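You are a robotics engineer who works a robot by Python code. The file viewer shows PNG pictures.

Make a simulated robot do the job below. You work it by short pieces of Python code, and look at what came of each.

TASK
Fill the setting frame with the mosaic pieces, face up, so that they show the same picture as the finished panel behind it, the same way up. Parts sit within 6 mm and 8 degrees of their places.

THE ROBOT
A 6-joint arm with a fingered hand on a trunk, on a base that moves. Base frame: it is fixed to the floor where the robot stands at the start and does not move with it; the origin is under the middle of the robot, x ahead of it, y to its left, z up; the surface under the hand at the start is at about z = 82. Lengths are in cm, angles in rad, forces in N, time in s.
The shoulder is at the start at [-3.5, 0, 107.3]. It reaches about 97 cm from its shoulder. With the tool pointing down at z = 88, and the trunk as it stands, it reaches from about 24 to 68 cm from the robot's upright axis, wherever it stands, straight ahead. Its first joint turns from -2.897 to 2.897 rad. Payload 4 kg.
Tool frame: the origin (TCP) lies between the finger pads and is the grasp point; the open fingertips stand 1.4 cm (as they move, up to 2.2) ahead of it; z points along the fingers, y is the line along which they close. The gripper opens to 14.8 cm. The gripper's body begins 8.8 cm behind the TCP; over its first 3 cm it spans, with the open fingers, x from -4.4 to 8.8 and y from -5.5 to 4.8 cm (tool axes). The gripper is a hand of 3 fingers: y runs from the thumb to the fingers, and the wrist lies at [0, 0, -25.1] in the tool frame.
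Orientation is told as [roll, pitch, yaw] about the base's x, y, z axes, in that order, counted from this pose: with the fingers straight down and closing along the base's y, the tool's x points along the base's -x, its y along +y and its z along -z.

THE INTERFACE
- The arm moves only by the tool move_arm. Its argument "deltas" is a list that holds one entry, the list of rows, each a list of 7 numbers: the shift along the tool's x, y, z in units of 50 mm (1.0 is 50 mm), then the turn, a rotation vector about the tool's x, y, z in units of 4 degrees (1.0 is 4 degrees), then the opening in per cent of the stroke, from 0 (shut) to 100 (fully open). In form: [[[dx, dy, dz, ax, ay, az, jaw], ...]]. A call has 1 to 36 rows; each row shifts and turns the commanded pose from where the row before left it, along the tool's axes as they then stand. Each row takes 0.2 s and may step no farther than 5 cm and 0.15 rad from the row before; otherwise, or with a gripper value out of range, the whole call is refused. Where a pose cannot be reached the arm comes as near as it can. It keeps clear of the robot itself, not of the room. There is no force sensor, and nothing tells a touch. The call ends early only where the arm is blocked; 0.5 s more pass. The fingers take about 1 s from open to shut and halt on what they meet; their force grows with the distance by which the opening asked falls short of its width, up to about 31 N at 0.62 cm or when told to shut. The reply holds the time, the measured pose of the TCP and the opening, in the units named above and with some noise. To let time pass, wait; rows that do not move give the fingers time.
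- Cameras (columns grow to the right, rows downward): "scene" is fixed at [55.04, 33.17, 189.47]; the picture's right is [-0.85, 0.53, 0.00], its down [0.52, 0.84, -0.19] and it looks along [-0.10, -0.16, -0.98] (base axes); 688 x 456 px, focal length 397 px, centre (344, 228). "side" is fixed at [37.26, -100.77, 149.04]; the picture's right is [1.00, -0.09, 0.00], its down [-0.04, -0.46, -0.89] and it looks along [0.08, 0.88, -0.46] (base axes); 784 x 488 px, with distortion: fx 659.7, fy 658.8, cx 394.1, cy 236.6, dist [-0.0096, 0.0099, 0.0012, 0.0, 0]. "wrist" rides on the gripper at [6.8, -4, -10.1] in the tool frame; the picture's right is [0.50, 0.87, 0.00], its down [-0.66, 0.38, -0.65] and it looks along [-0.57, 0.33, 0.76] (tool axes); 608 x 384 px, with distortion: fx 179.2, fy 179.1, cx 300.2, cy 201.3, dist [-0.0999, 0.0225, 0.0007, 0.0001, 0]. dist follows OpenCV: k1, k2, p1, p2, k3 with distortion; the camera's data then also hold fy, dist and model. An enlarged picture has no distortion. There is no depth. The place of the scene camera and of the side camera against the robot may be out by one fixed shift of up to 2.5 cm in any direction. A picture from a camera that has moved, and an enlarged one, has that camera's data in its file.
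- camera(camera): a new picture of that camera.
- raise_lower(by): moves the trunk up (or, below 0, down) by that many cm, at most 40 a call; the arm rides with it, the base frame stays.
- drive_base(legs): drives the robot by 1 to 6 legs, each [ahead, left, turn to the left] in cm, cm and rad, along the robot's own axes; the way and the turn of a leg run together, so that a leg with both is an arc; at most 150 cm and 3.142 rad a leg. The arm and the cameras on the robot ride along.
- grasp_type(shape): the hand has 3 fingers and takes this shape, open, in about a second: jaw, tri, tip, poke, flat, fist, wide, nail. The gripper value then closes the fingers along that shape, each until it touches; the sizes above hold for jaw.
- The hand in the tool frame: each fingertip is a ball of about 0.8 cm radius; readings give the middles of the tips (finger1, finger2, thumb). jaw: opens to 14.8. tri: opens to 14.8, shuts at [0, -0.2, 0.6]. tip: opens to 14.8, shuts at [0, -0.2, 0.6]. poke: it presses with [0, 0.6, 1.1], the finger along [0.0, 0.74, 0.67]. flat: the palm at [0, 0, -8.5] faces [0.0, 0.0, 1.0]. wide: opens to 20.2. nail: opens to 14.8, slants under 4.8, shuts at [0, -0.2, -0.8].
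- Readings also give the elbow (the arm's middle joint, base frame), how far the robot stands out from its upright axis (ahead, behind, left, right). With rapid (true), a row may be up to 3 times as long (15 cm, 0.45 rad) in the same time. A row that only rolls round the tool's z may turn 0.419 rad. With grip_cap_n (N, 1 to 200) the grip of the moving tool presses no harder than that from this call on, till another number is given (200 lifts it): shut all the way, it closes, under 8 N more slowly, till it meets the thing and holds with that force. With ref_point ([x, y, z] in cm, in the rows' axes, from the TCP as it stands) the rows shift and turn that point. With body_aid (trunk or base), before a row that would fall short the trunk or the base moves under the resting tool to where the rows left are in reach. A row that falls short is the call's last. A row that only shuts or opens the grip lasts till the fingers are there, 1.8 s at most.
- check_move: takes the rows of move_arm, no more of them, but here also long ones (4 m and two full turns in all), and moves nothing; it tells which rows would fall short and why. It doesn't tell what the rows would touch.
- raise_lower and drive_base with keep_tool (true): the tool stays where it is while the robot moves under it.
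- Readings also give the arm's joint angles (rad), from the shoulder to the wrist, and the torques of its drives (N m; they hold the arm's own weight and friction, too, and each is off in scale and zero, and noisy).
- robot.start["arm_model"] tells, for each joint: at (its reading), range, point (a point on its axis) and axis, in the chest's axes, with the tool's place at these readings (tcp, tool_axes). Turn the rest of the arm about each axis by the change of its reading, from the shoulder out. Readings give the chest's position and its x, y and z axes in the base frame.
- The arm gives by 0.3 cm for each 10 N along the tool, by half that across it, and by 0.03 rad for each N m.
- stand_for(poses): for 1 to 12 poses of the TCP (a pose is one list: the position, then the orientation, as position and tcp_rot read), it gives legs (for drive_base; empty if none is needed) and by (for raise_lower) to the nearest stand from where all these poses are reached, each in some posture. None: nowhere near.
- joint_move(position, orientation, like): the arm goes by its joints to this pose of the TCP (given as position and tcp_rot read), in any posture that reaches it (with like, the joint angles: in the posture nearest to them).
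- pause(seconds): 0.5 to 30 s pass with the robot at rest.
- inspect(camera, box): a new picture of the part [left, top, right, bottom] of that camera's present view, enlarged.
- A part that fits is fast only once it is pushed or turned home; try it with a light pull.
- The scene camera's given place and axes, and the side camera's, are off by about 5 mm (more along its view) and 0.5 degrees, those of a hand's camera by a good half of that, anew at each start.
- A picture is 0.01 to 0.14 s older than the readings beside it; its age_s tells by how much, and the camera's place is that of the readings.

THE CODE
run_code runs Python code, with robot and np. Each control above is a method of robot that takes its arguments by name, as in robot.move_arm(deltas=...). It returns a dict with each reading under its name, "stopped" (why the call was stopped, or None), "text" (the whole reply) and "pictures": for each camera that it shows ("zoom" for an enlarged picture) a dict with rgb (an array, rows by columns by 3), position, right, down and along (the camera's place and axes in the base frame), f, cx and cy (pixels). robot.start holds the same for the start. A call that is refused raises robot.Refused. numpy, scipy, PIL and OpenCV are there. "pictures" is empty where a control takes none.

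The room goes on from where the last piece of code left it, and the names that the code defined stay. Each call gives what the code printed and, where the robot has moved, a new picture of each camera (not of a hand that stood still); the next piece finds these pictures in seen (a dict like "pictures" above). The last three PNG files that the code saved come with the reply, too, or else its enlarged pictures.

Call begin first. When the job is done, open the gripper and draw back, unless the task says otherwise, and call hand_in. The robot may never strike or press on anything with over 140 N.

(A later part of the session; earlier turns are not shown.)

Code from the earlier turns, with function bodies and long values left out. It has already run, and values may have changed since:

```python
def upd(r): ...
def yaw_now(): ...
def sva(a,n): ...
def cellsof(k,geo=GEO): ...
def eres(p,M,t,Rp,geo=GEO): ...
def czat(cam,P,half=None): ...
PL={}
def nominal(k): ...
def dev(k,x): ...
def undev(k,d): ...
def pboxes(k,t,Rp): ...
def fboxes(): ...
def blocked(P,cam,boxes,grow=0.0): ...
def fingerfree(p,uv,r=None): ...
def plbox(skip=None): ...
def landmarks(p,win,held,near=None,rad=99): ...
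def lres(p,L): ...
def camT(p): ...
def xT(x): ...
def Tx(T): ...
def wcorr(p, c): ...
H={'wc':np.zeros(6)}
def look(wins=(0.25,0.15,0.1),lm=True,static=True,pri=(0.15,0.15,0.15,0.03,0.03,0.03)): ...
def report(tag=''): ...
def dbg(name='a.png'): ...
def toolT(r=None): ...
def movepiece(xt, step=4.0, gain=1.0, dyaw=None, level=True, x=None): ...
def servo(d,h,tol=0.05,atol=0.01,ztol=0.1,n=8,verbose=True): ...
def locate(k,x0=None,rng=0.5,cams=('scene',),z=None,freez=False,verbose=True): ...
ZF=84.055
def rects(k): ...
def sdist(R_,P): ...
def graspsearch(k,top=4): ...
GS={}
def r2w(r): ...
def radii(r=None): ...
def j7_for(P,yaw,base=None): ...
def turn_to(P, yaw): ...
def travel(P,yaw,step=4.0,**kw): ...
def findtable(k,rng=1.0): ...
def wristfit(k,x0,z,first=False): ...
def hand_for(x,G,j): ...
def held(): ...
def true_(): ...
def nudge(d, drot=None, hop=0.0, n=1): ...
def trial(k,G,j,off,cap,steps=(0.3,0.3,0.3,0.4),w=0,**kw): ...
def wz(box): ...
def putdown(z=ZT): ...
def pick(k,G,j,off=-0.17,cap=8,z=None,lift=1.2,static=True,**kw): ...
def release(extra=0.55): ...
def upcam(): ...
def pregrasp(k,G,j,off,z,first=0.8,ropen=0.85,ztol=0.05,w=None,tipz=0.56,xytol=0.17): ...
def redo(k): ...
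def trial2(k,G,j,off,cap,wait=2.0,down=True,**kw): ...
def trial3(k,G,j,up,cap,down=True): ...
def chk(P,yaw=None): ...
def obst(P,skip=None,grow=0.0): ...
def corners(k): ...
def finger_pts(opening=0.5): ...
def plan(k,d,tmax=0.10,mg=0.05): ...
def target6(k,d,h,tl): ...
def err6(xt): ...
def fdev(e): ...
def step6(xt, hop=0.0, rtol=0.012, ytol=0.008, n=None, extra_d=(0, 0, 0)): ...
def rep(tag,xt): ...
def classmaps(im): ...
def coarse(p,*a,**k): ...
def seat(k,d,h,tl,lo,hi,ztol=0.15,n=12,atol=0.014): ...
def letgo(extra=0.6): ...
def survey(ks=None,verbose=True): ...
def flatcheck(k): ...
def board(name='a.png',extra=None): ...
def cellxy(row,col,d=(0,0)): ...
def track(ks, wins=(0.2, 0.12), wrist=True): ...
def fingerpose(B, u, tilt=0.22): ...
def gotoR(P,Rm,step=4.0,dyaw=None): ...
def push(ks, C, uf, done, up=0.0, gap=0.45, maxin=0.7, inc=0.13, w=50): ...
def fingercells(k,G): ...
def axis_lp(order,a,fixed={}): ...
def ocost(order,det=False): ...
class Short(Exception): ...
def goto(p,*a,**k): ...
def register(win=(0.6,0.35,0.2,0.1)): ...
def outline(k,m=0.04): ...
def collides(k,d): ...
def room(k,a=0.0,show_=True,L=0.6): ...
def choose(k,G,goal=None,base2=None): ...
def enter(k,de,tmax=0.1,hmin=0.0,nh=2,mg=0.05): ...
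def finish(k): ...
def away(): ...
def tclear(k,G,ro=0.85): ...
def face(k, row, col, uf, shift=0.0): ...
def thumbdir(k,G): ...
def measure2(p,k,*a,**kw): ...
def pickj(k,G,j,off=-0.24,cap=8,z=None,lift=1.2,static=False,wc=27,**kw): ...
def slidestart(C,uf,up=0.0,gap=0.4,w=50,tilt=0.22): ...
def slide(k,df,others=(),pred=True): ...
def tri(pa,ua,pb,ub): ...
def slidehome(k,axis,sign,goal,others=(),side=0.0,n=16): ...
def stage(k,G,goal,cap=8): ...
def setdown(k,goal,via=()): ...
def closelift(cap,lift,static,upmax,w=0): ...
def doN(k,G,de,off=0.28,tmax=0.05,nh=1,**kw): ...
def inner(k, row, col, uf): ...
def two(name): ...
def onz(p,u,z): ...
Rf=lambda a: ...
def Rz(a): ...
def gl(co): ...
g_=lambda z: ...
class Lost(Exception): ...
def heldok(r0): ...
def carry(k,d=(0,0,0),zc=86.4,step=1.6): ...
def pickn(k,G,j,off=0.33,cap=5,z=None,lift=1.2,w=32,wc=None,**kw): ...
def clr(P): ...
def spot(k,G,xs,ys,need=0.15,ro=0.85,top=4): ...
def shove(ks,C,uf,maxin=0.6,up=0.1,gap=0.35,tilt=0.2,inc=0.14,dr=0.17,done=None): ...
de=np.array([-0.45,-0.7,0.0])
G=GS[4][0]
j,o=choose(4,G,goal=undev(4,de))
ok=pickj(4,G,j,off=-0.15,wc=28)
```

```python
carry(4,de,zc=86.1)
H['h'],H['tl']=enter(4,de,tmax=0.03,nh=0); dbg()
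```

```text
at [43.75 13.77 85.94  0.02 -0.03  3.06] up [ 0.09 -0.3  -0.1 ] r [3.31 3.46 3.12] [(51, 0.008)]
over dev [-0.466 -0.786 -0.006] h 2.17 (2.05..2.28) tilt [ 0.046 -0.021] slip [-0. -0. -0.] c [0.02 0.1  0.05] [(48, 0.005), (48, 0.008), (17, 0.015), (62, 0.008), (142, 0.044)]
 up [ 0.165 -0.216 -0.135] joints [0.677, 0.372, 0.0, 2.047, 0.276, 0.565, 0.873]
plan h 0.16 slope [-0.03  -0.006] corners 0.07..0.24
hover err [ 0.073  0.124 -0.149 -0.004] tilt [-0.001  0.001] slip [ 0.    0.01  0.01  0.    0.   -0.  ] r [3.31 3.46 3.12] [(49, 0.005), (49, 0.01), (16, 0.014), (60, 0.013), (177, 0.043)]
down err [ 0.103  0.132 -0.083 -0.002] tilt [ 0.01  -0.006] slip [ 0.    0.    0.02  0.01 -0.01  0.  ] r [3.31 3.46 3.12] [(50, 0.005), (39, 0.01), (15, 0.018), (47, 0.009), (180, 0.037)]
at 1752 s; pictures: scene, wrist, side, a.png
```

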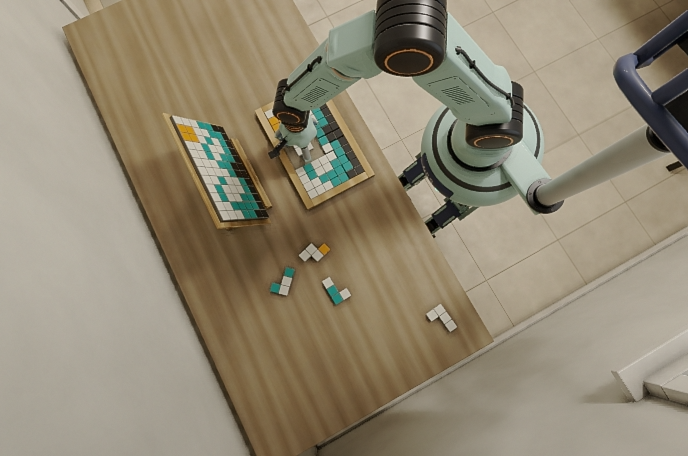

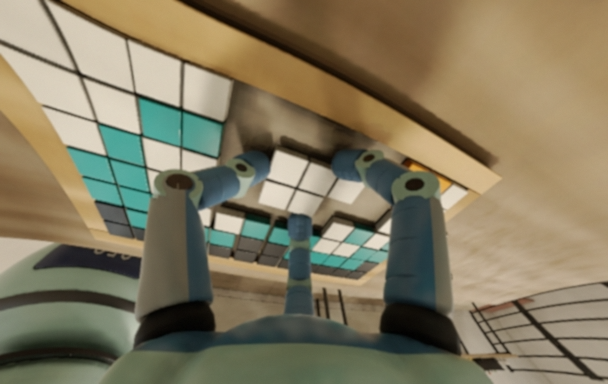

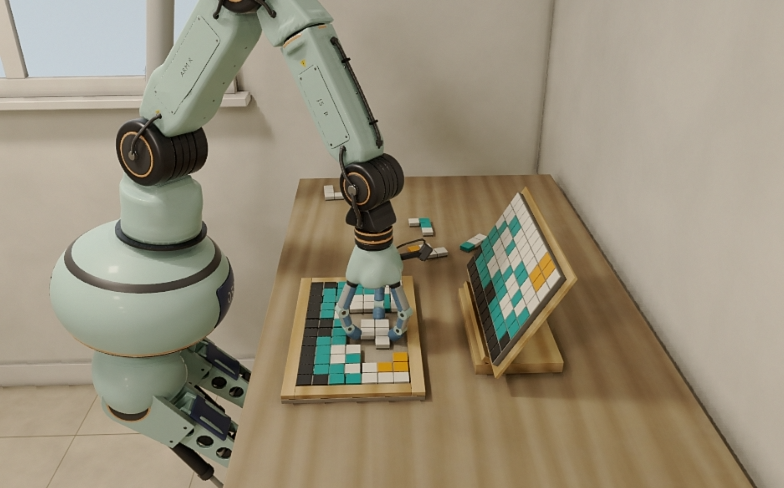

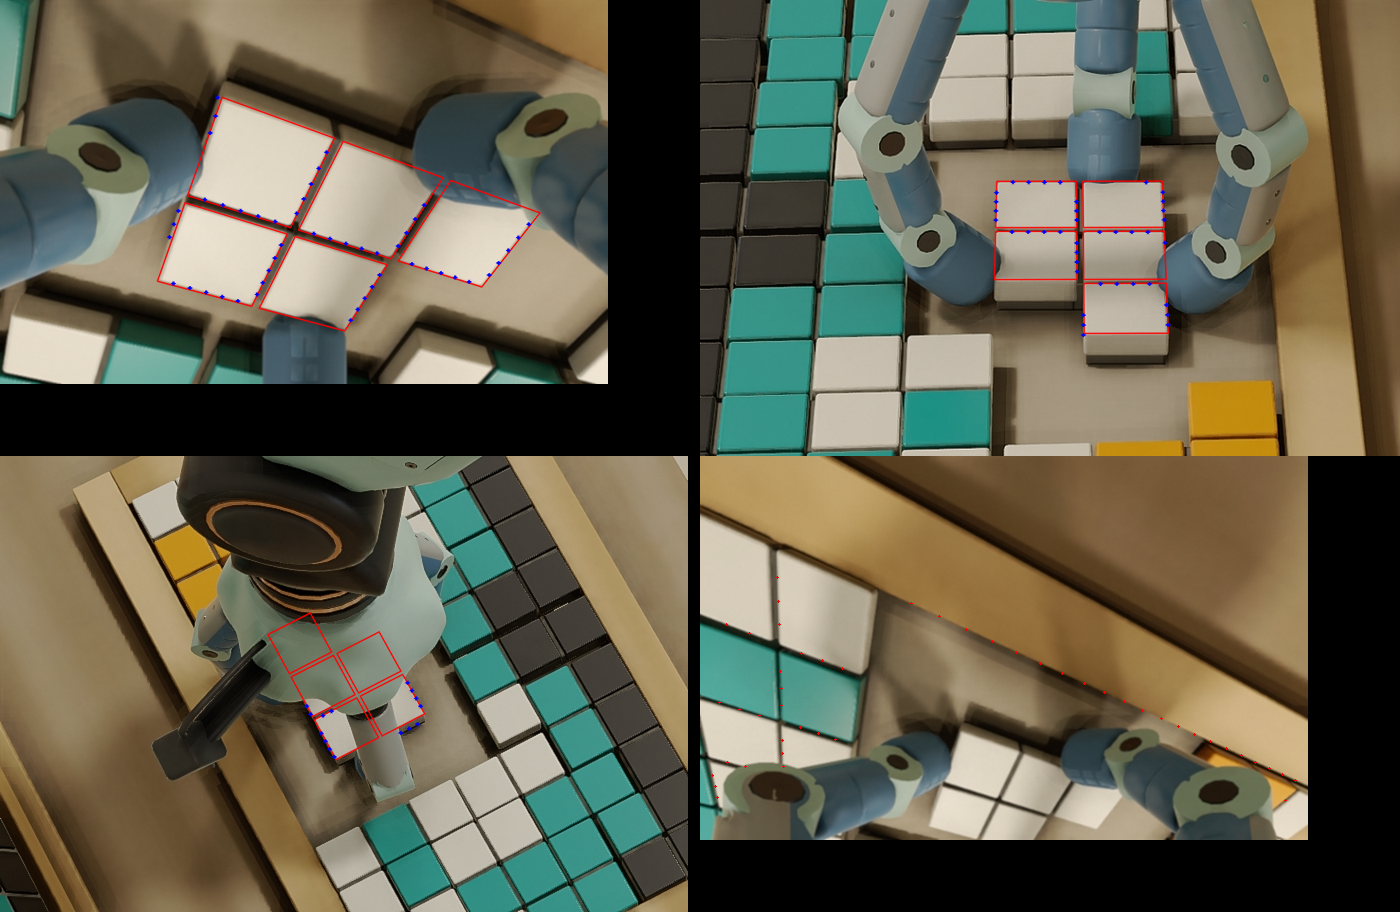

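```python
import warnings; warnings.filterwarnings('ignore')
def survey(ks=None,verbose=True):
    for k in (ks or list(PL)):
        old=PL[k].copy()
        try: x=locate(k,old,0.4,verbose=False)
        except Exception as e: print(k,'fit failed'); PL[k]=old; continue
        mv=np.linalg.norm(x[:2]-old[:2]); ps,Ms,_=H['loc']
        if mv>1.0 or len(Ms[0])<8: print(k,'fit failed, kept'); PL[k]=old; continue
        PL[k]=x[:3].copy(); q=np.median(np.abs(eres(ps[0],Ms[0],x[[0,1,3]],Rz(x[2]))))*1.5
        if verbose: print(k,'dev',dev(k,PL[k]),'moved %.2f'%mv,len(Ms[0]),'%.3f'%q)
letgo(extra=0.2); away(); PL[4]=H['xrel'][[0,1,5]]; survey([4,10,7,20]); print(room(18,L=0.9)); board()
```

```text
4 dev [-0.383 -0.613  0.002] moved 0.07 60 0.006
10 dev [-0.13  -0.045 -0.016] moved 0.00 32 0.014
7 dev [-0.206 -0.295  0.005] moved 0.00 32 0.024
20 dev [0.041 0.2   0.   ] moved 0.00 40 0.009
18 room x -0.45..0.10  y -0.70..0.30 best -0.2 0.0
(array([-0.2,  0. ,  0. ]), (np.float64(-0.4499999999999996), np.float64(0.10000000000000087)), (np.float64(-0.6999999999999998), np.float64(0.30000000000000104)))
at 1759 s; pictures: scene, wrist, side, a.png
```

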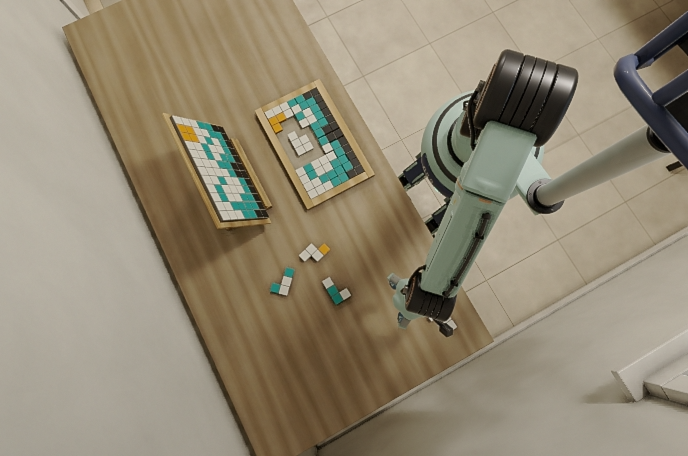

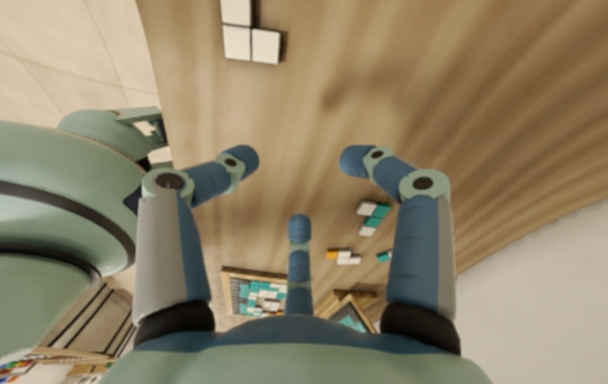

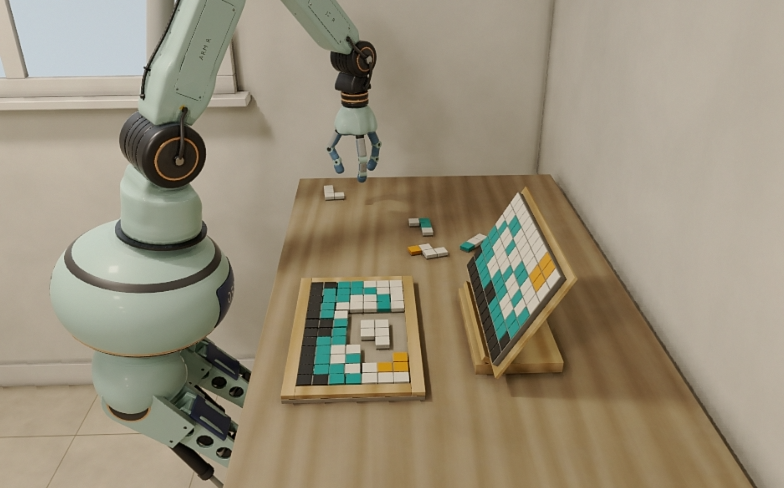

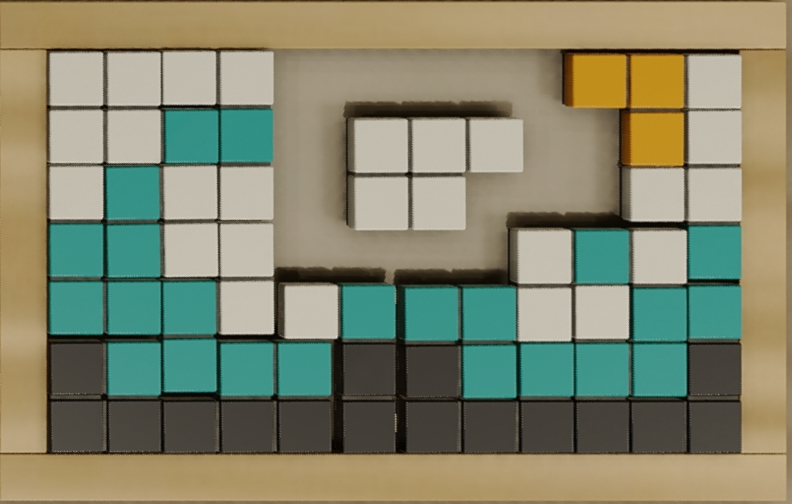

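```python
de=np.array([-0.19,-0.1,0.0]); print(GS[18][0])
travel([44,20,93],yaw_now())
ok=doN(18,GS[18][0],de,off=0.27,w=34,tmax=0.04,nh=1); print(ok)
```

```text
(np.float64(0.5833425160697879), array([-0.4, -1.3]), 40, array([2.2 , 2.24, 2.44]), array([ 0.   ,  8.888, 10.   ]), array([False, False, False]), array([1.383, 1.641, 1.679]))
j 2 (2, 0.22, -3.03, -0.92, 0.98) clear (9, None)
pre 5 [35.916 48.908  0.04  83.306] err [-0.046 -0.05   0.052] radii [3.166 3.211 3.36 ]
closed 18 [2.067 2.163 2.22 ]
held [36.004 49.058 84.267 -0.019  0.003  0.032] up [0.388 0.405 0.359] r [2.019 2.202 2.22 ] slip [ 0.031  0.039 -0.053 -0.02   0.008 -0.012] [(41, 0.006)]
  at [43.98 13.93 86.46 -0.04 -0.    3.09] up [0.53 0.51 0.37] r [2.12 2.14 2.25] [(31, 0.004)]
over dev [-0.042 -0.082 -0.002] h 2.25 (2.20..2.32) tilt [-0.024  0.006] slip [ 0. -0.  0.] c [-0.09  0.13 -0.03] [(30, 0.007), (30, 0.016), (8, 0.017), (41, 0.011), (105, 0.036)]
 up [0.559 0.585 0.353] joints [0.513, 0.412, 0.0, 1.972, 0.075, 0.607, 0.89]
plan h 0.35 slope [0.   0.04] corners 0.18..0.47
hover err [-0.056 -0.051 -0.003 -0.003] tilt [ 0.01  -0.004] slip [ 0.01 -0.02 -0.05  0.02  0.    0.  ] r [2.05 2.09 2.16] [(28, 0.005), (32, 0.016), (8, 0.006), (39, 0.01), (115, 0.033)]
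hover err [-0.087  0.106  0.053 -0.006] tilt [ 0.018 -0.027] slip [ 0.    0.01 -0.    0.01 -0.02 -0.  ] r [2.17 2.09 2.16] [(29, 0.005), (32, 0.014), (8, 0.015), (42, 0.013), (131, 0.031)]
down err [-0.143 -0.008 -0.114  0.003] tilt [-0.003  0.008] slip [-0.01 -0.   -0.   -0.    0.   -0.  ] r [2.17 2.09 2.16] [(33, 0.004), (28, 0.01), (7, 0.007), (32, 0.007), (140, 0.029)]
True
at 1794 s; pictures: scene, wrist, side, a.png
```

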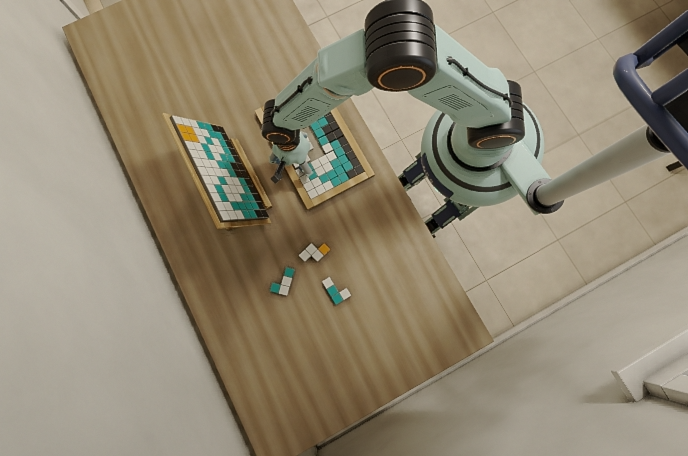

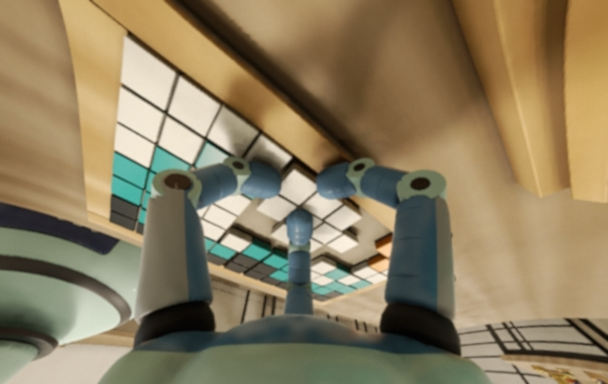

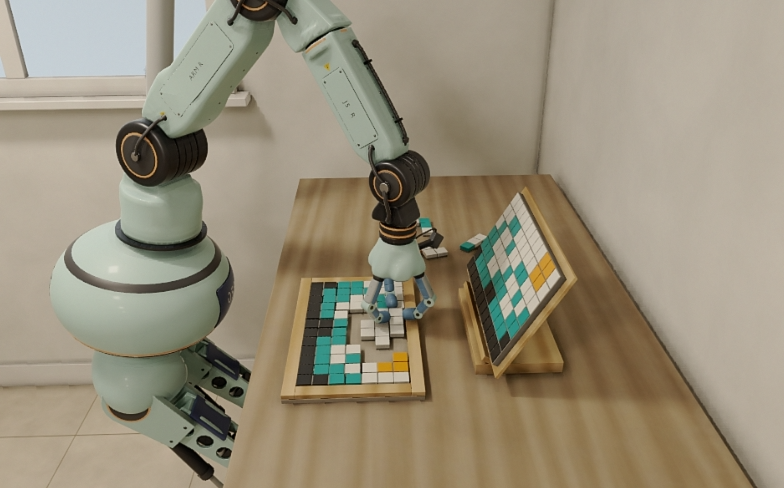

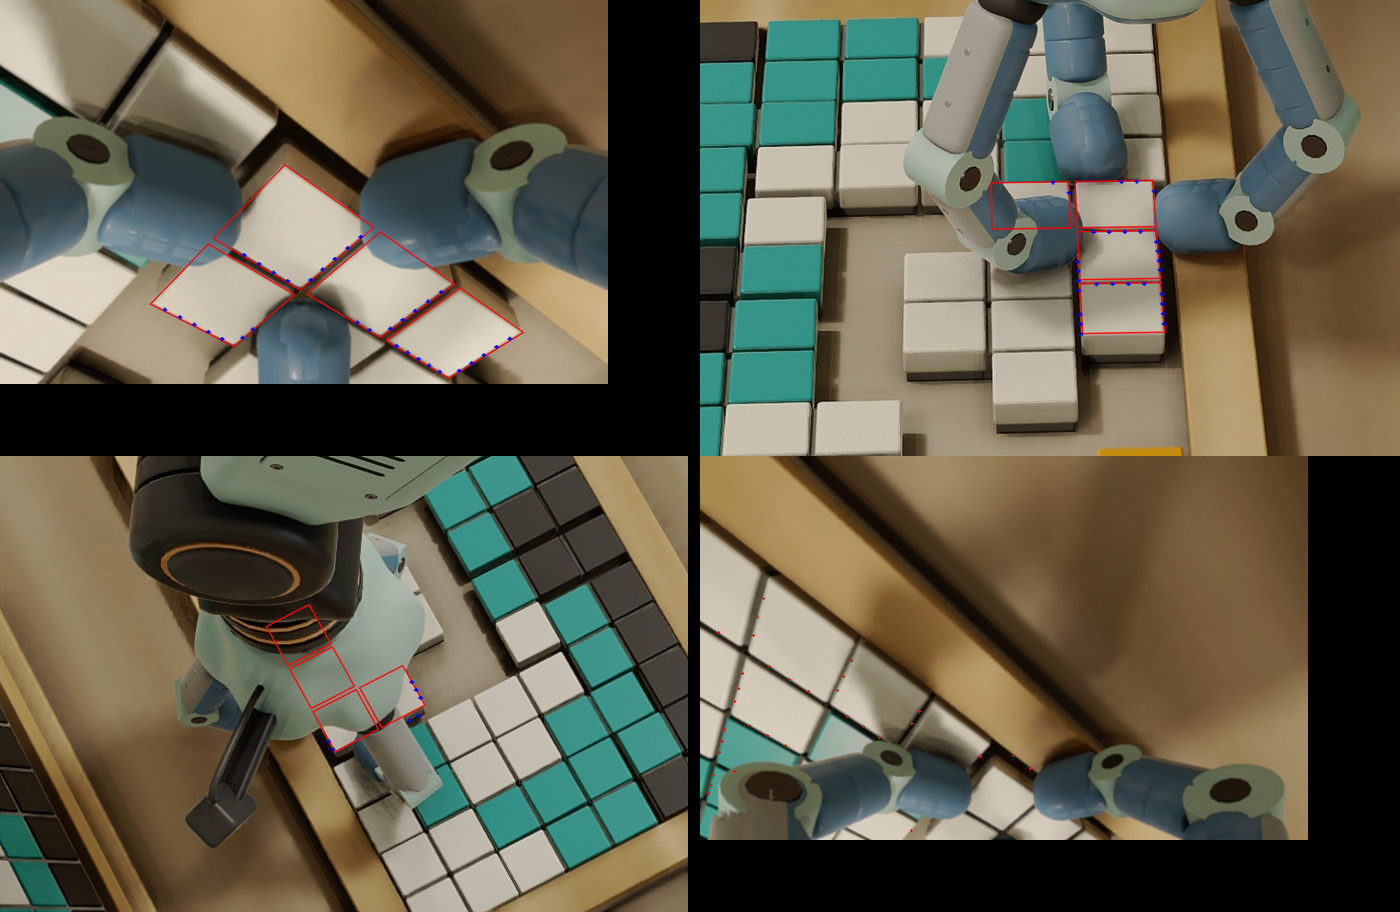

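```python
finish(18)
slidestart(face(4,1,7,(0,1),shift=0.65),(0,1),up=0.0); slidehome(4,1,1,0.36,others=(18,))
away(); survey([4,18,20,19]); print(room(13,L=0.9)); board()
```

```text
18 dev [-0.4   -0.173 -0.007] moved 0.08 52 0.005
20 dev [ 0.041  0.197 -0.   ] moved 0.00 40 0.010
15 dev [-0.002  0.108 -0.004] moved 0.00 52 0.014
11 dev [0.044 0.132 0.013] moved 0.00 38 0.010
1 dev [0.051 0.188 0.004] moved 0.01 37 0.021
7 dev [-0.205 -0.293  0.005] moved 0.00 32 0.025
10 dev [-0.131 -0.045 -0.016] moved 0.00 32 0.014
4 dev [-0.391 -0.613  0.003] moved 0.01 58 0.007
18 flat? corners 0.01..0.03 [52, 43] [-0.391 -0.163 -0.007]
[0, 0.45] tip z -0.17 r 4.50 {4: (array([-0.387, -0.557,  0.   ]), [31, 51]), 18: (array([-0.393, -0.167, -0.004]), [27, 43])}
[0.0, 0.45] tip z 0.03 r 4.50 {4: (array([-0.379, -0.107,  0.014]), [30, 45]), 18: (array([-0.39 , -0.164, -0.004]), [29, 43])}
[0.0, np.float64(0.31667736631712606)] tip z 0.08 r 4.50 {4: (array([-0.371,  0.104,  0.011]), [30, 46]), 18: (array([-0.38 ,  0.014, -0.014]), [30, 39])}
[0.0, 0.13] tip z 0.13 r 4.63 {4: (array([-0.387,  0.236, -0.005]), [32, 46]), 18: (array([-0.376,  0.11 , -0.023]), [32, 34])}
[0.0, 0.13] tip z -0.01 r 4.48 {4: (array([-0.373,  0.402, -0.018]), [32, 47]), 18: (array([-0.337,  0.259, -0.017]), [29, 33])}
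4 dev [-0.385  0.389 -0.018] moved 0.02 55 0.006
18 dev [-0.348  0.248 -0.02 ] moved 0.02 44 0.005
20 dev [0.039 0.194 0.   ] moved 0.00 40 0.007
19 dev [-0.104 -0.106 -0.003] moved 0.01 52 0.007
13 room x -0.50..-0.05  y -0.15..0.30 best -0.25 0.05
(array([-0.25,  0.05,  0.  ]), (np.float64(-0.49999999999999967), np.float64(-0.04999999999999927)), (np.float64(-0.14999999999999936), np.float64(0.30000000000000104)))
at 1818 s; pictures: scene, wrist, side, a.png
```

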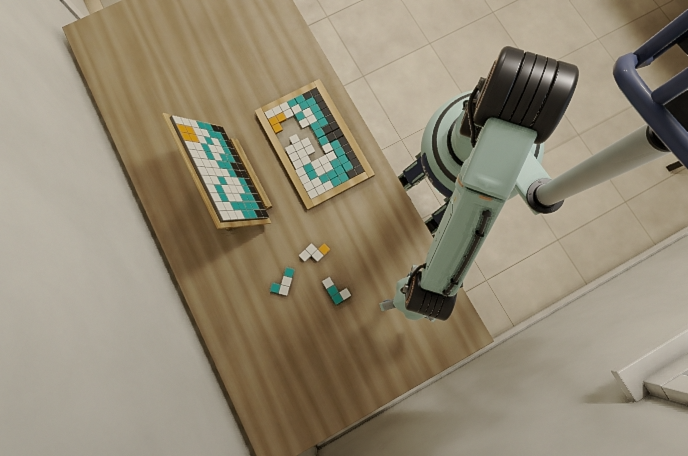

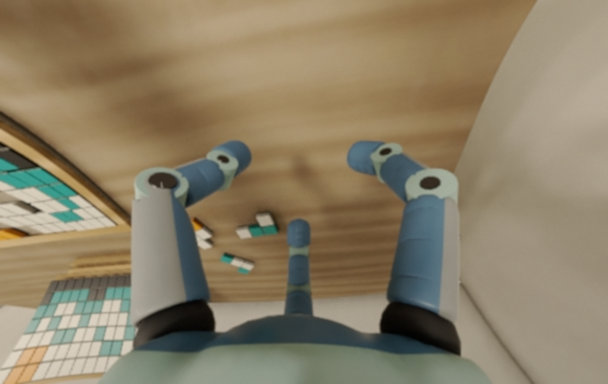

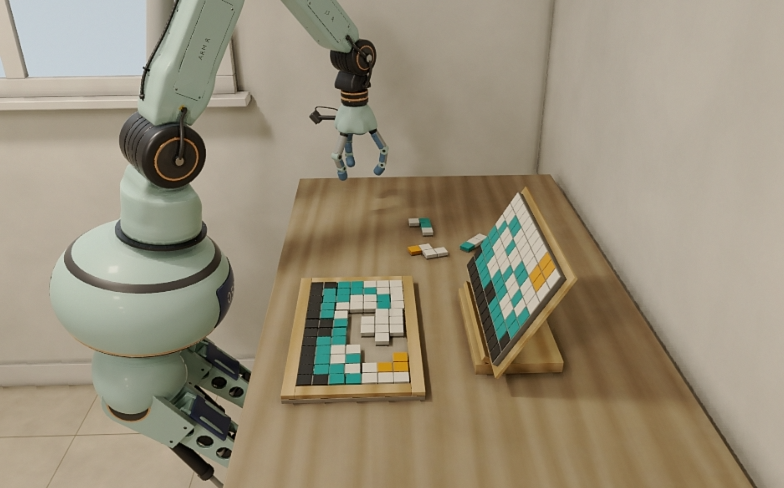

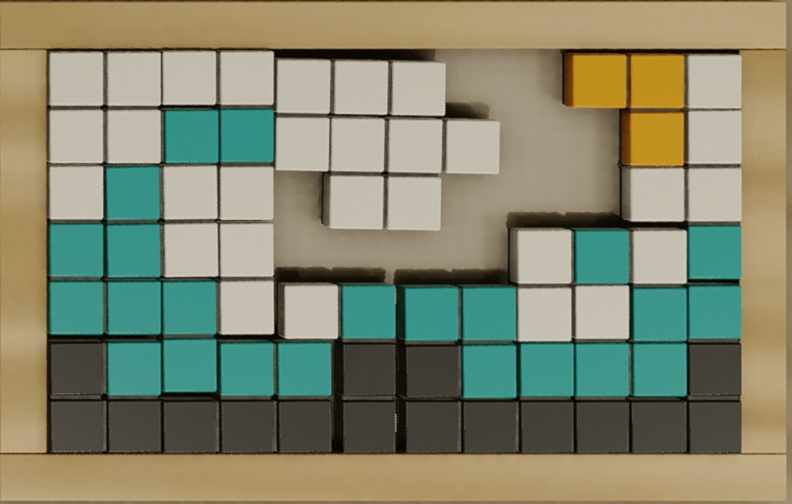

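```python
shove([19],face(19,0,9,(1,0),shift=-0.1),(1,0),maxin=0.45)
away(); survey([19,17]); r_=room(13,L=0.9)
for i,G in enumerate(GS[13][:3]): print(i,G,tclear(13,G),choose(13,G))
print(cellsof(13),nominal(13))
```

```text
[(-0.1, 4.51), (0.04, 4.51), (0.18, 4.51), (0.32, 4.51), (0.46, 4.6)] z 0.20
19 dev [ 0.067 -0.114  0.   ] moved 0.17 52 0.012
17 dev [-0.041 -0.12   0.001] moved 0.00 40 0.021
13 room x -0.50..0.05  y -0.20..0.30 best -0.2 0.05
0 (np.float64(2.043904958677688), array([ 0.8, -1.3]), 60, array([2.32, 2.68, 2.08]), array([ 0.,  0., 30.]), array([False, False, False]), array([1.3  , 1.39 , 1.571])) (3.84, 8) (0, [(0, 2.84, -2.16, 1.92, -0.04), (1, -1.35, -0.06, -0.18, -2.13), (2, 0.75, 2.03, -2.27, 2.06)])
1 (np.float64(2.0439049586777), array([-0.8,  1.3]), 0, array([2.68, 2.08, 2.32]), array([ 0., 30.,  0.]), array([False, False, False]), array([1.39 , 1.571, 1.3  ])) (3.04, 8) (1, [(0, 1.79, 3.08, 3.01, 0.95), (1, -2.4, -1.11, 0.92, -1.14), (2, -0.3, 0.99, -1.18, 3.05)])
2 (np.float64(2.1684664830119385), array([-0.9,  0. ]), 35, array([3.4 , 3.76, 3.12]), array([35., 25.,  5.]), array([False, False, False]), array([1.52 , 1.613, 1.695])) (3.07, 2) (0, [(0, 2.4, -2.59, 2.37, 0.36), (1, -1.79, -0.5, 0.28, -1.74), (2, 0.31, 1.6, -1.82, 2.45)])
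[[ 2.4 -1.2]
 [ 0.  -1.2]
 [ 0.   1.2]
 [-2.4  1.2]] [ 44.989 -15.95    1.509]
at 1833 s; pictures: scene, wrist, side, 4064_zoom.png, 4065_zoom.png
```

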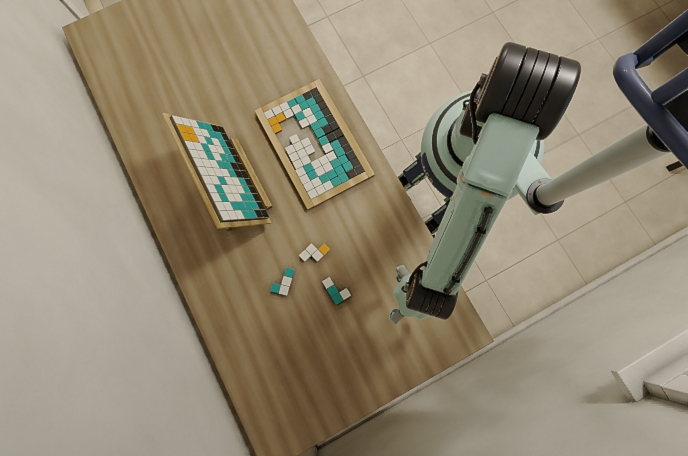

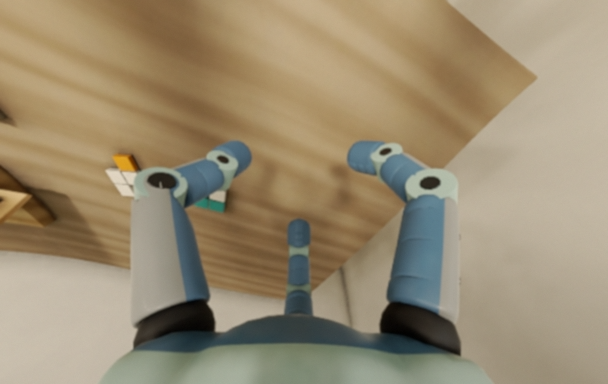

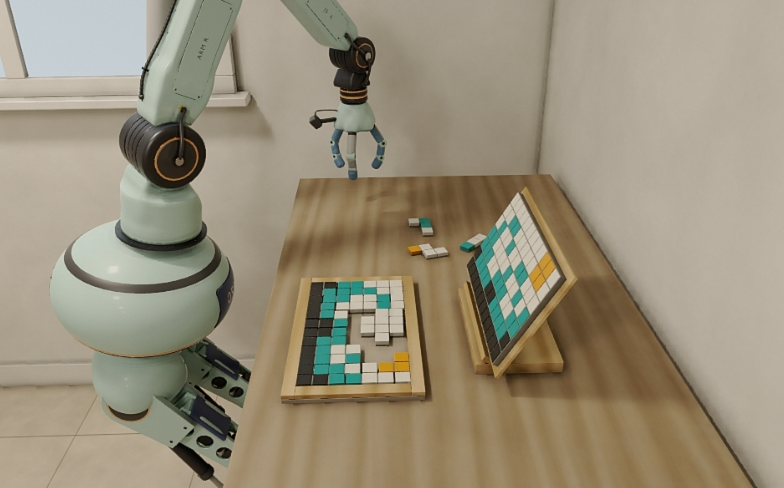

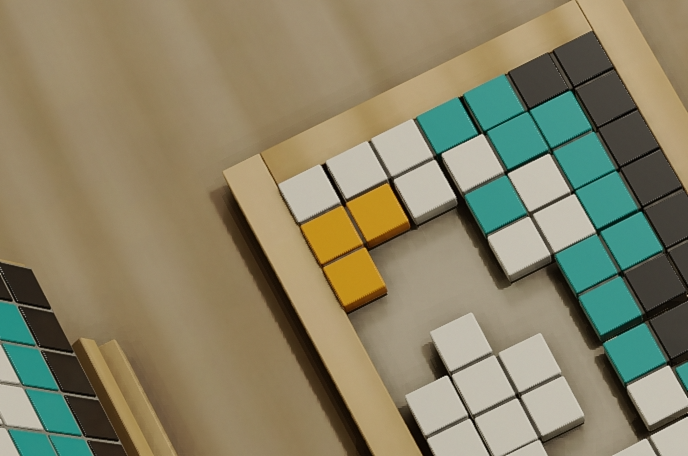

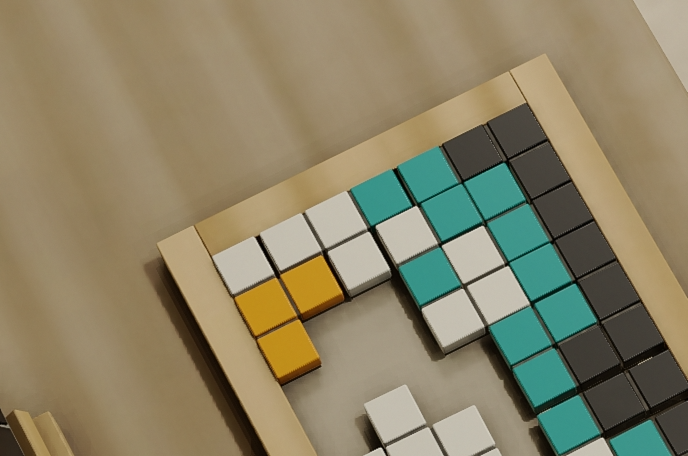

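```python
de=np.array([-0.22,0.06,0.0])
ok=doN(13,GS[13][1],de,off=0.2,w=34,tmax=0.04,nh=2); print(ok)
```

```text
j 1 (1, -2.4, -1.11, 0.92, -1.14) clear (3.05, 8)
pre 5 [55.35  17.178  0.227 83.295] err [-0.135  0.121  0.008] radii [3.315 3.287 3.341]
closed 18 [2.187 2.259 2.07 ]
held [54.756 17.213 84.523 -0.003  0.022  0.289] up [0.399 0.365 0.373] r [2.25  2.259 2.07 ] slip [ 0.002  0.019 -0.045 -0.001  0.021  0.011] [(29, 0.001)]
  at [44.15 14.21 86.26 -0.01  0.02  1.53] up [0.43 0.32 0.4 ] r [2.13 2.23 2.07] [(36, 0.007)]
over dev [-0.607  0.283 -0.017] h 2.23 (2.17..2.29) tilt [-0.002  0.038] slip [-0. -0.  0.] c [ 0.03 -0.05  0.08] [(32, 0.012), (28, 0.031), (23, 0.029), (127, 0.014), (146, 0.02)]
 up [0.445 0.365 0.407] joints [0.731, 0.492, 0.0, 1.854, 0.169, 0.702, -1.234]
plan h 0.44 slope [ 0.    -0.021] corners 0.37..0.52
hover err [-0.008 -0.036 -0.002  0.002] tilt [0.005 0.002] slip [-0.    0.01  0.01  0.    0.    0.  ] r [2.13 2.23 2.07] [(31, 0.012), (29, 0.025), (20, 0.02), (105, 0.015), (136, 0.02)]
hover err [ 0.084 -0.059  0.04   0.005] tilt [0.004 0.003] slip [-0.    0.02 -0.01 -0.    0.    0.  ] r [2.13 2.23 2.07] [(30, 0.015), (31, 0.023), (19, 0.02), (103, 0.014), (136, 0.018)]
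hover err [ 0.074 -0.053 -0.064  0.01 ] tilt [0.003 0.006] slip [-0.   -0.   -0.01 -0.    0.    0.01] r [2.13 2.2  2.07] [(34, 0.017), (27, 0.025), (20, 0.024), (102, 0.014), (136, 0.019)]
down err [ 0.094 -0.101 -0.082  0.006] tilt [-0.003 -0.006] slip [-0.  0. -0.  0.  0.  0.] r [2.13 2.2  2.07] [(34, 0.015), (25, 0.021), (20, 0.011), (83, 0.013), (122, 0.016)]
True
at 1867 s; pictures: scene, wrist, side, a.png
```

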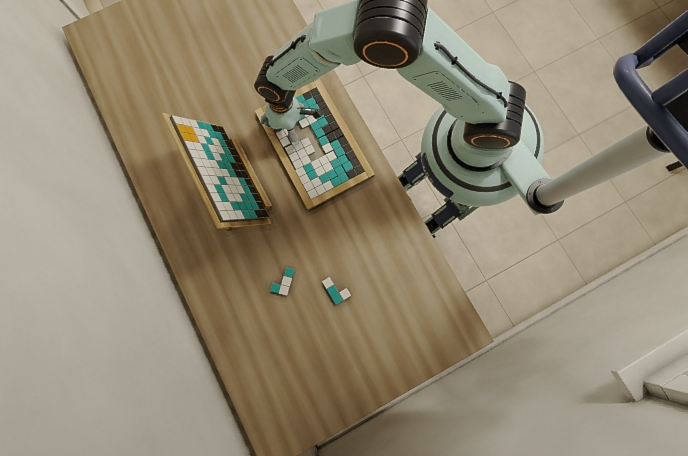

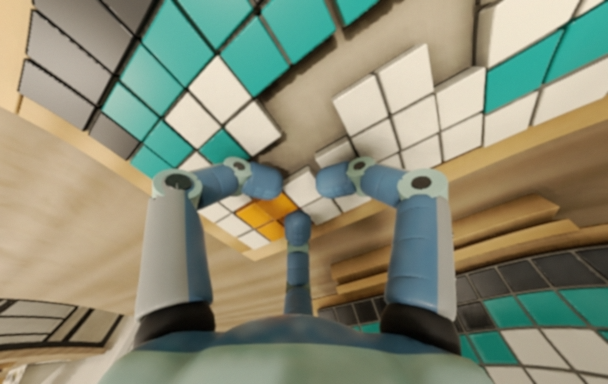

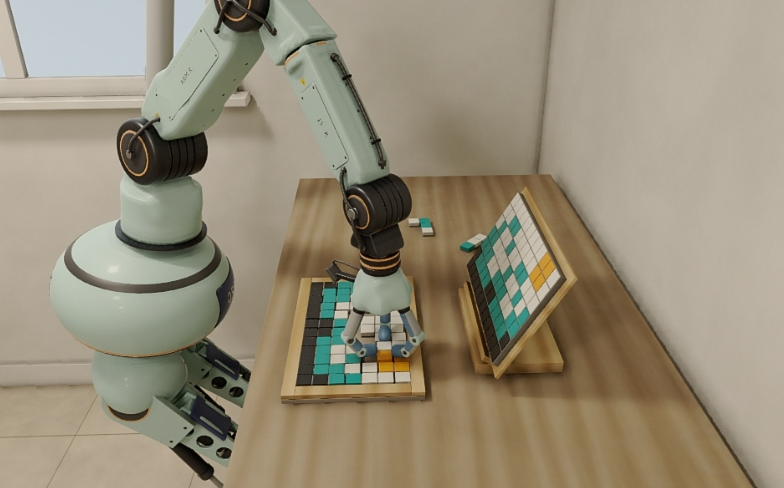

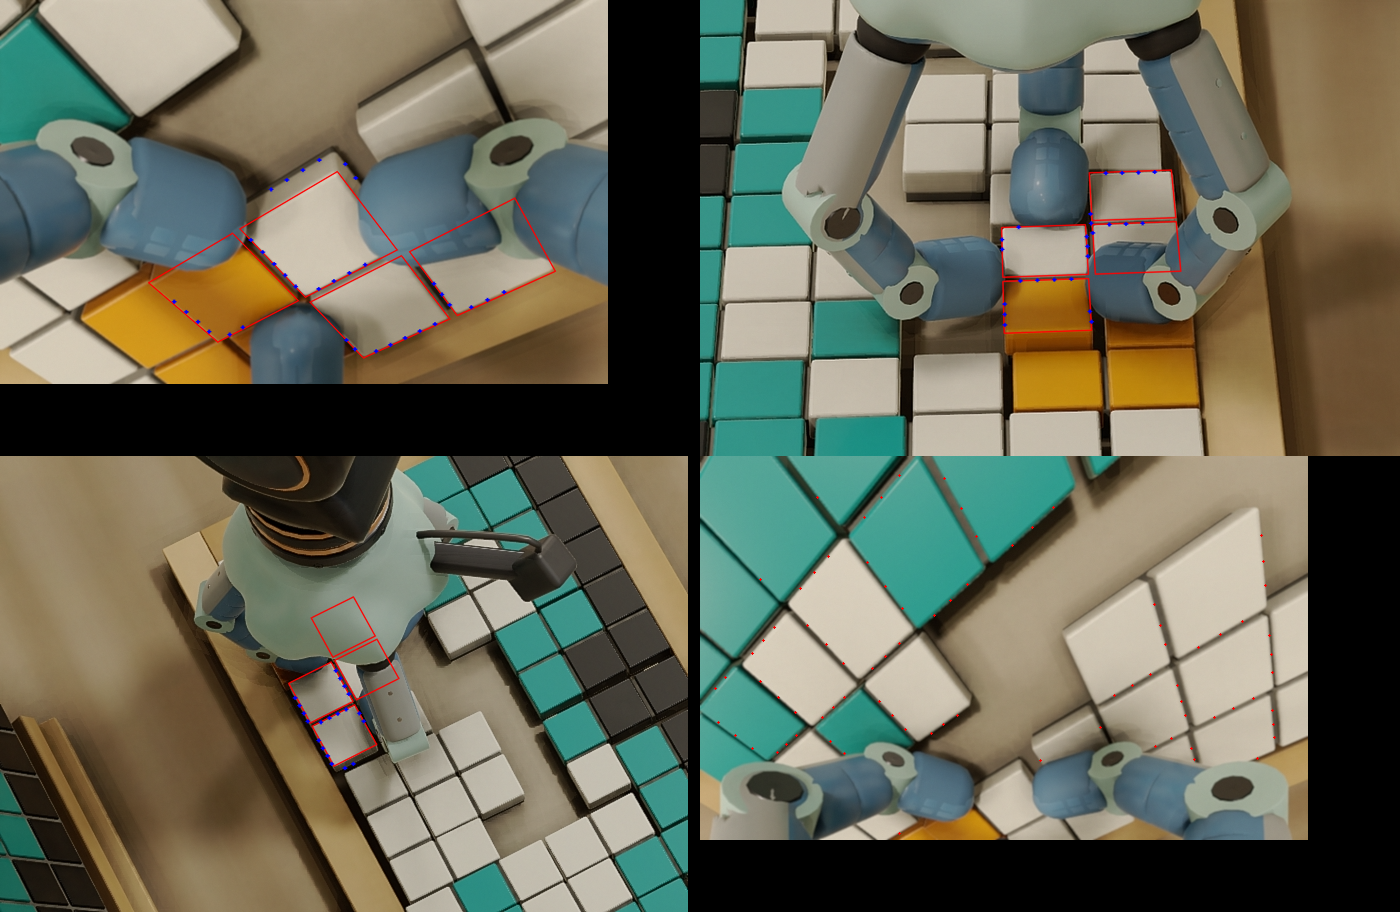

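```python
finish(13)
shove([13],face(13,1,8,(1,0),shift=-0.2),(1,0),up=0.2,gap=0.25,tilt=0.15,maxin=0.6)
shove([4],face(4,2,6,(1,0),shift=0.5),(1,0),up=0.2,gap=0.15,tilt=0.15,maxin=1.0)
away(); PL[4]=undev(4,[0.1,0.38,0]); PL[18]=undev(18,[0.05,0.25,0]); survey([13,4,18,19,5,7,10]); print(room(2,L=0.9)); board()
```

```text
13 dev [-0.16  -0.052  0.019] moved 0.04 47 0.012
9 dev [-0.128 -0.213 -0.01 ] moved 0.00 29 0.011
5 dev [-0.216 -0.206 -0.   ] moved 0.00 52 0.015
17 dev [-0.04 -0.12 -0.  ] moved 0.00 39 0.019
19 dev [ 0.065 -0.115  0.001] moved 0.00 44 0.009
7 dev [-0.205 -0.294  0.006] moved 0.00 32 0.025
4 dev [-0.389  0.387 -0.019] moved 0.00 56 0.010
18 dev [-0.348  0.246 -0.019] moved 0.00 44 0.005
13 flat? corners 0.03..0.04 [52, 42] [-0.143 -0.033  0.019]
[(-0.1, 4.54), (0.04, 4.54), (0.18, 4.54), (0.32, 4.63), (0.46, 4.63), (0.6, 4.63)] z 0.25
[(-0.01, 4.42), (0.13, 4.42), (0.27, 4.56), (0.41, 4.56), (0.55, 4.56), (0.69, 4.66), (0.83, 4.66), (0.97, 4.66), (1.11, 4.66)] z 0.18
13 dev [ 0.075 -0.012  0.   ] moved 0.24 46 0.015
4 dev [ 0.175  0.378 -0.003] moved 0.07 55 0.010
18 dev [ 0.084  0.295 -0.001] moved 0.06 44 0.017
19 dev [ 0.067 -0.115  0.   ] moved 0.00 44 0.014
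5 dev [-0.216 -0.206 -0.   ] moved 0.00 52 0.015
7 dev [-0.206 -0.296  0.006] moved 0.00 32 0.025
10 dev [-0.129 -0.044 -0.016] moved 0.00 33 0.015
2 room x -0.25..0.15  y -0.20..0.45 best -0.05 0.0
(array([-0.05,  0.  ,  0.  ]), (np.float64(-0.24999999999999944), np.float64(0.1500000000000009)), (np.float64(-0.1999999999999994), np.float64(0.4500000000000012)))
at 1905 s; pictures: scene, wrist, side, a.png
```

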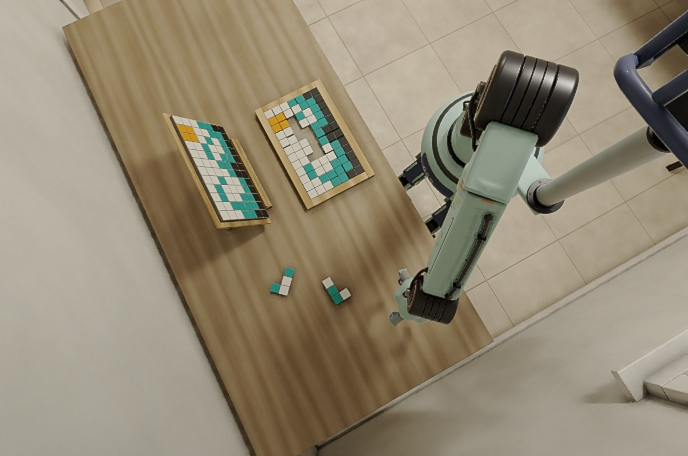

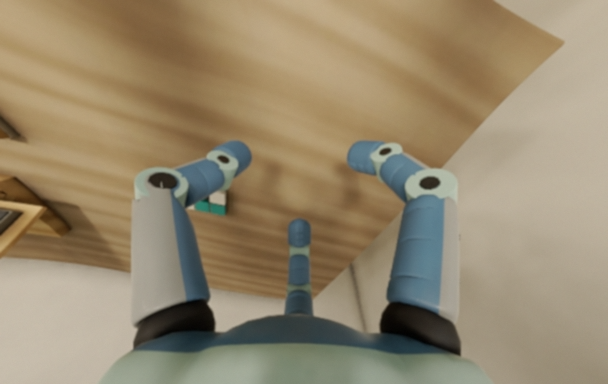

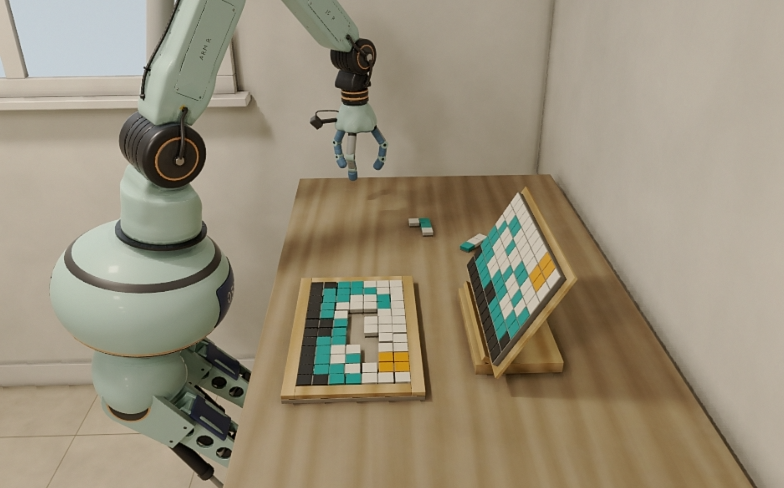

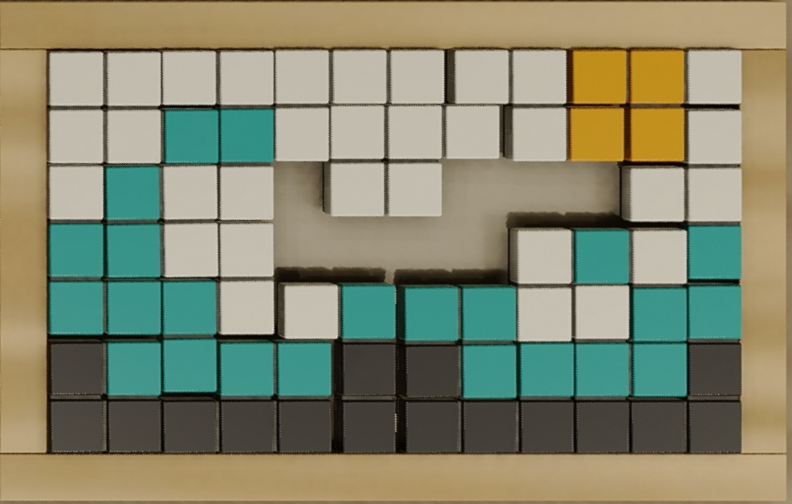

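```python
def enter(k,de,tmax=0.1,hmin=0.0,nh=2,mg=0.05,tol=(0.07,0.1)):
    h,tl,hc=plan(k,np.array(de),tmax,mg); hc=hc+max(hmin-h,0); h=max(h,hmin); xh=target6(k,de,h+(1.36-hc.min()),tl)
    step6(xh); rep('hover',xh)
    for i in range(10):
        step6(xh,hop=0.3); rep('hover',xh); e=fdev(err6(xh))
        if abs(e[0])<tol[0] and abs(e[1])<tol[1] and abs(e[3])<0.011 and i+1>=nh: break
    else: print('no good hover'); return h,tl
    xt=target6(k,de,h,tl); step6(xt,rtol=0.02,ytol=0.012); rep('down',xt); return h,tl
de=np.array([-0.06,0.1,0.0]); print(GS[2][0],choose(2,GS[2][0]))
ok=doN(2,GS[2][0],de,off=0.29,w=34,tmax=0.03,nh=2); print(ok)
```

```text
(np.float64(0.5833425160697903), array([ 1.3, -0.4]), 10, array([2.44, 2.2 , 2.24]), array([10.   ,  0.   ,  8.888]), array([False, False, False]), array([1.679, 1.383, 1.641])) (0, [(0, -2.98, -3.03, 1.73, 0.79), (1, -0.89, -0.93, -0.36, -1.3), (2, 1.21, 1.16, -2.46, 2.89)])
j 0 (0, -2.98, -3.03, 1.73, 0.79) clear (8.26, 8)
pre 5 [55.782 28.964  1.559 83.349] err [0.099 0.005 0.011] radii [3.316 3.336 3.261]
closed 18 [2.053 2.084 2.25 ]
held [55.883 28.745 84.531  0.009 -0.013  1.56 ] up [0.42  0.341 0.301] r [2.053 2.211 2.25 ] slip [-0.025 -0.011 -0.014  0.005 -0.007 -0.007] [(33, 0.007)]
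  at [44.26 14.28 86.48  0.02 -0.02  1.51] up [0.35 0.32 0.23] r [2.05 2.21 2.25] [(35, 0.008)]
over dev [-0.395 -0.178 -0.012] h 2.32 (2.29..2.34) tilt [-0.008  0.019] slip [ 0.  0. -0.] c [-0.06  0.14  0.04] [(32, 0.012), (32, 0.017), (10, 0.033), (94, 0.014), (121, 0.017)]
 up [0.481 0.358 0.349] joints [0.737, 0.422, 0.0, 1.991, 0.206, 0.609, 0.565]
plan h 0.46 slope [-0.028  0.01 ] corners 0.38..0.57
hover err [ 0.104  0.13  -0.07  -0.001] tilt [ 0.015 -0.027] slip [-0.01 -0.01 -0.03  0.01 -0.03 -0.  ] r [2.11 2.12 2.25] [(28, 0.013), (32, 0.018), (11, 0.037), (85, 0.013), (134, 0.021)]
hover err [ 0.142  0.002 -0.061  0.004] tilt [0.012 0.01 ] slip [ 0.01 -0.   -0.03  0.01  0.01  0.01] r [2.14 2.2  2.25] [(27, 0.017), (32, 0.018), (9, 0.055), (85, 0.014), (140, 0.022)]
hover err [0.016 0.074 0.008 0.008] tilt [ 0.015 -0.004] slip [-0.01  0.    0.01  0.   -0.01  0.  ] r [2.14 2.2  2.25] [(26, 0.015), (34, 0.018), (9, 0.042), (86, 0.014), (139, 0.022)]
down err [0.124 0.018 0.031 0.008] tilt [0.011 0.007] slip [-0.01 -0.    0.   -0.    0.01 -0.  ] r [2.14 2.2  2.02] [(31, 0.016), (29, 0.018), (9, 0.072), (75, 0.015), (135, 0.025)]
True
at 1939 s; pictures: scene, wrist, side, a.png
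```

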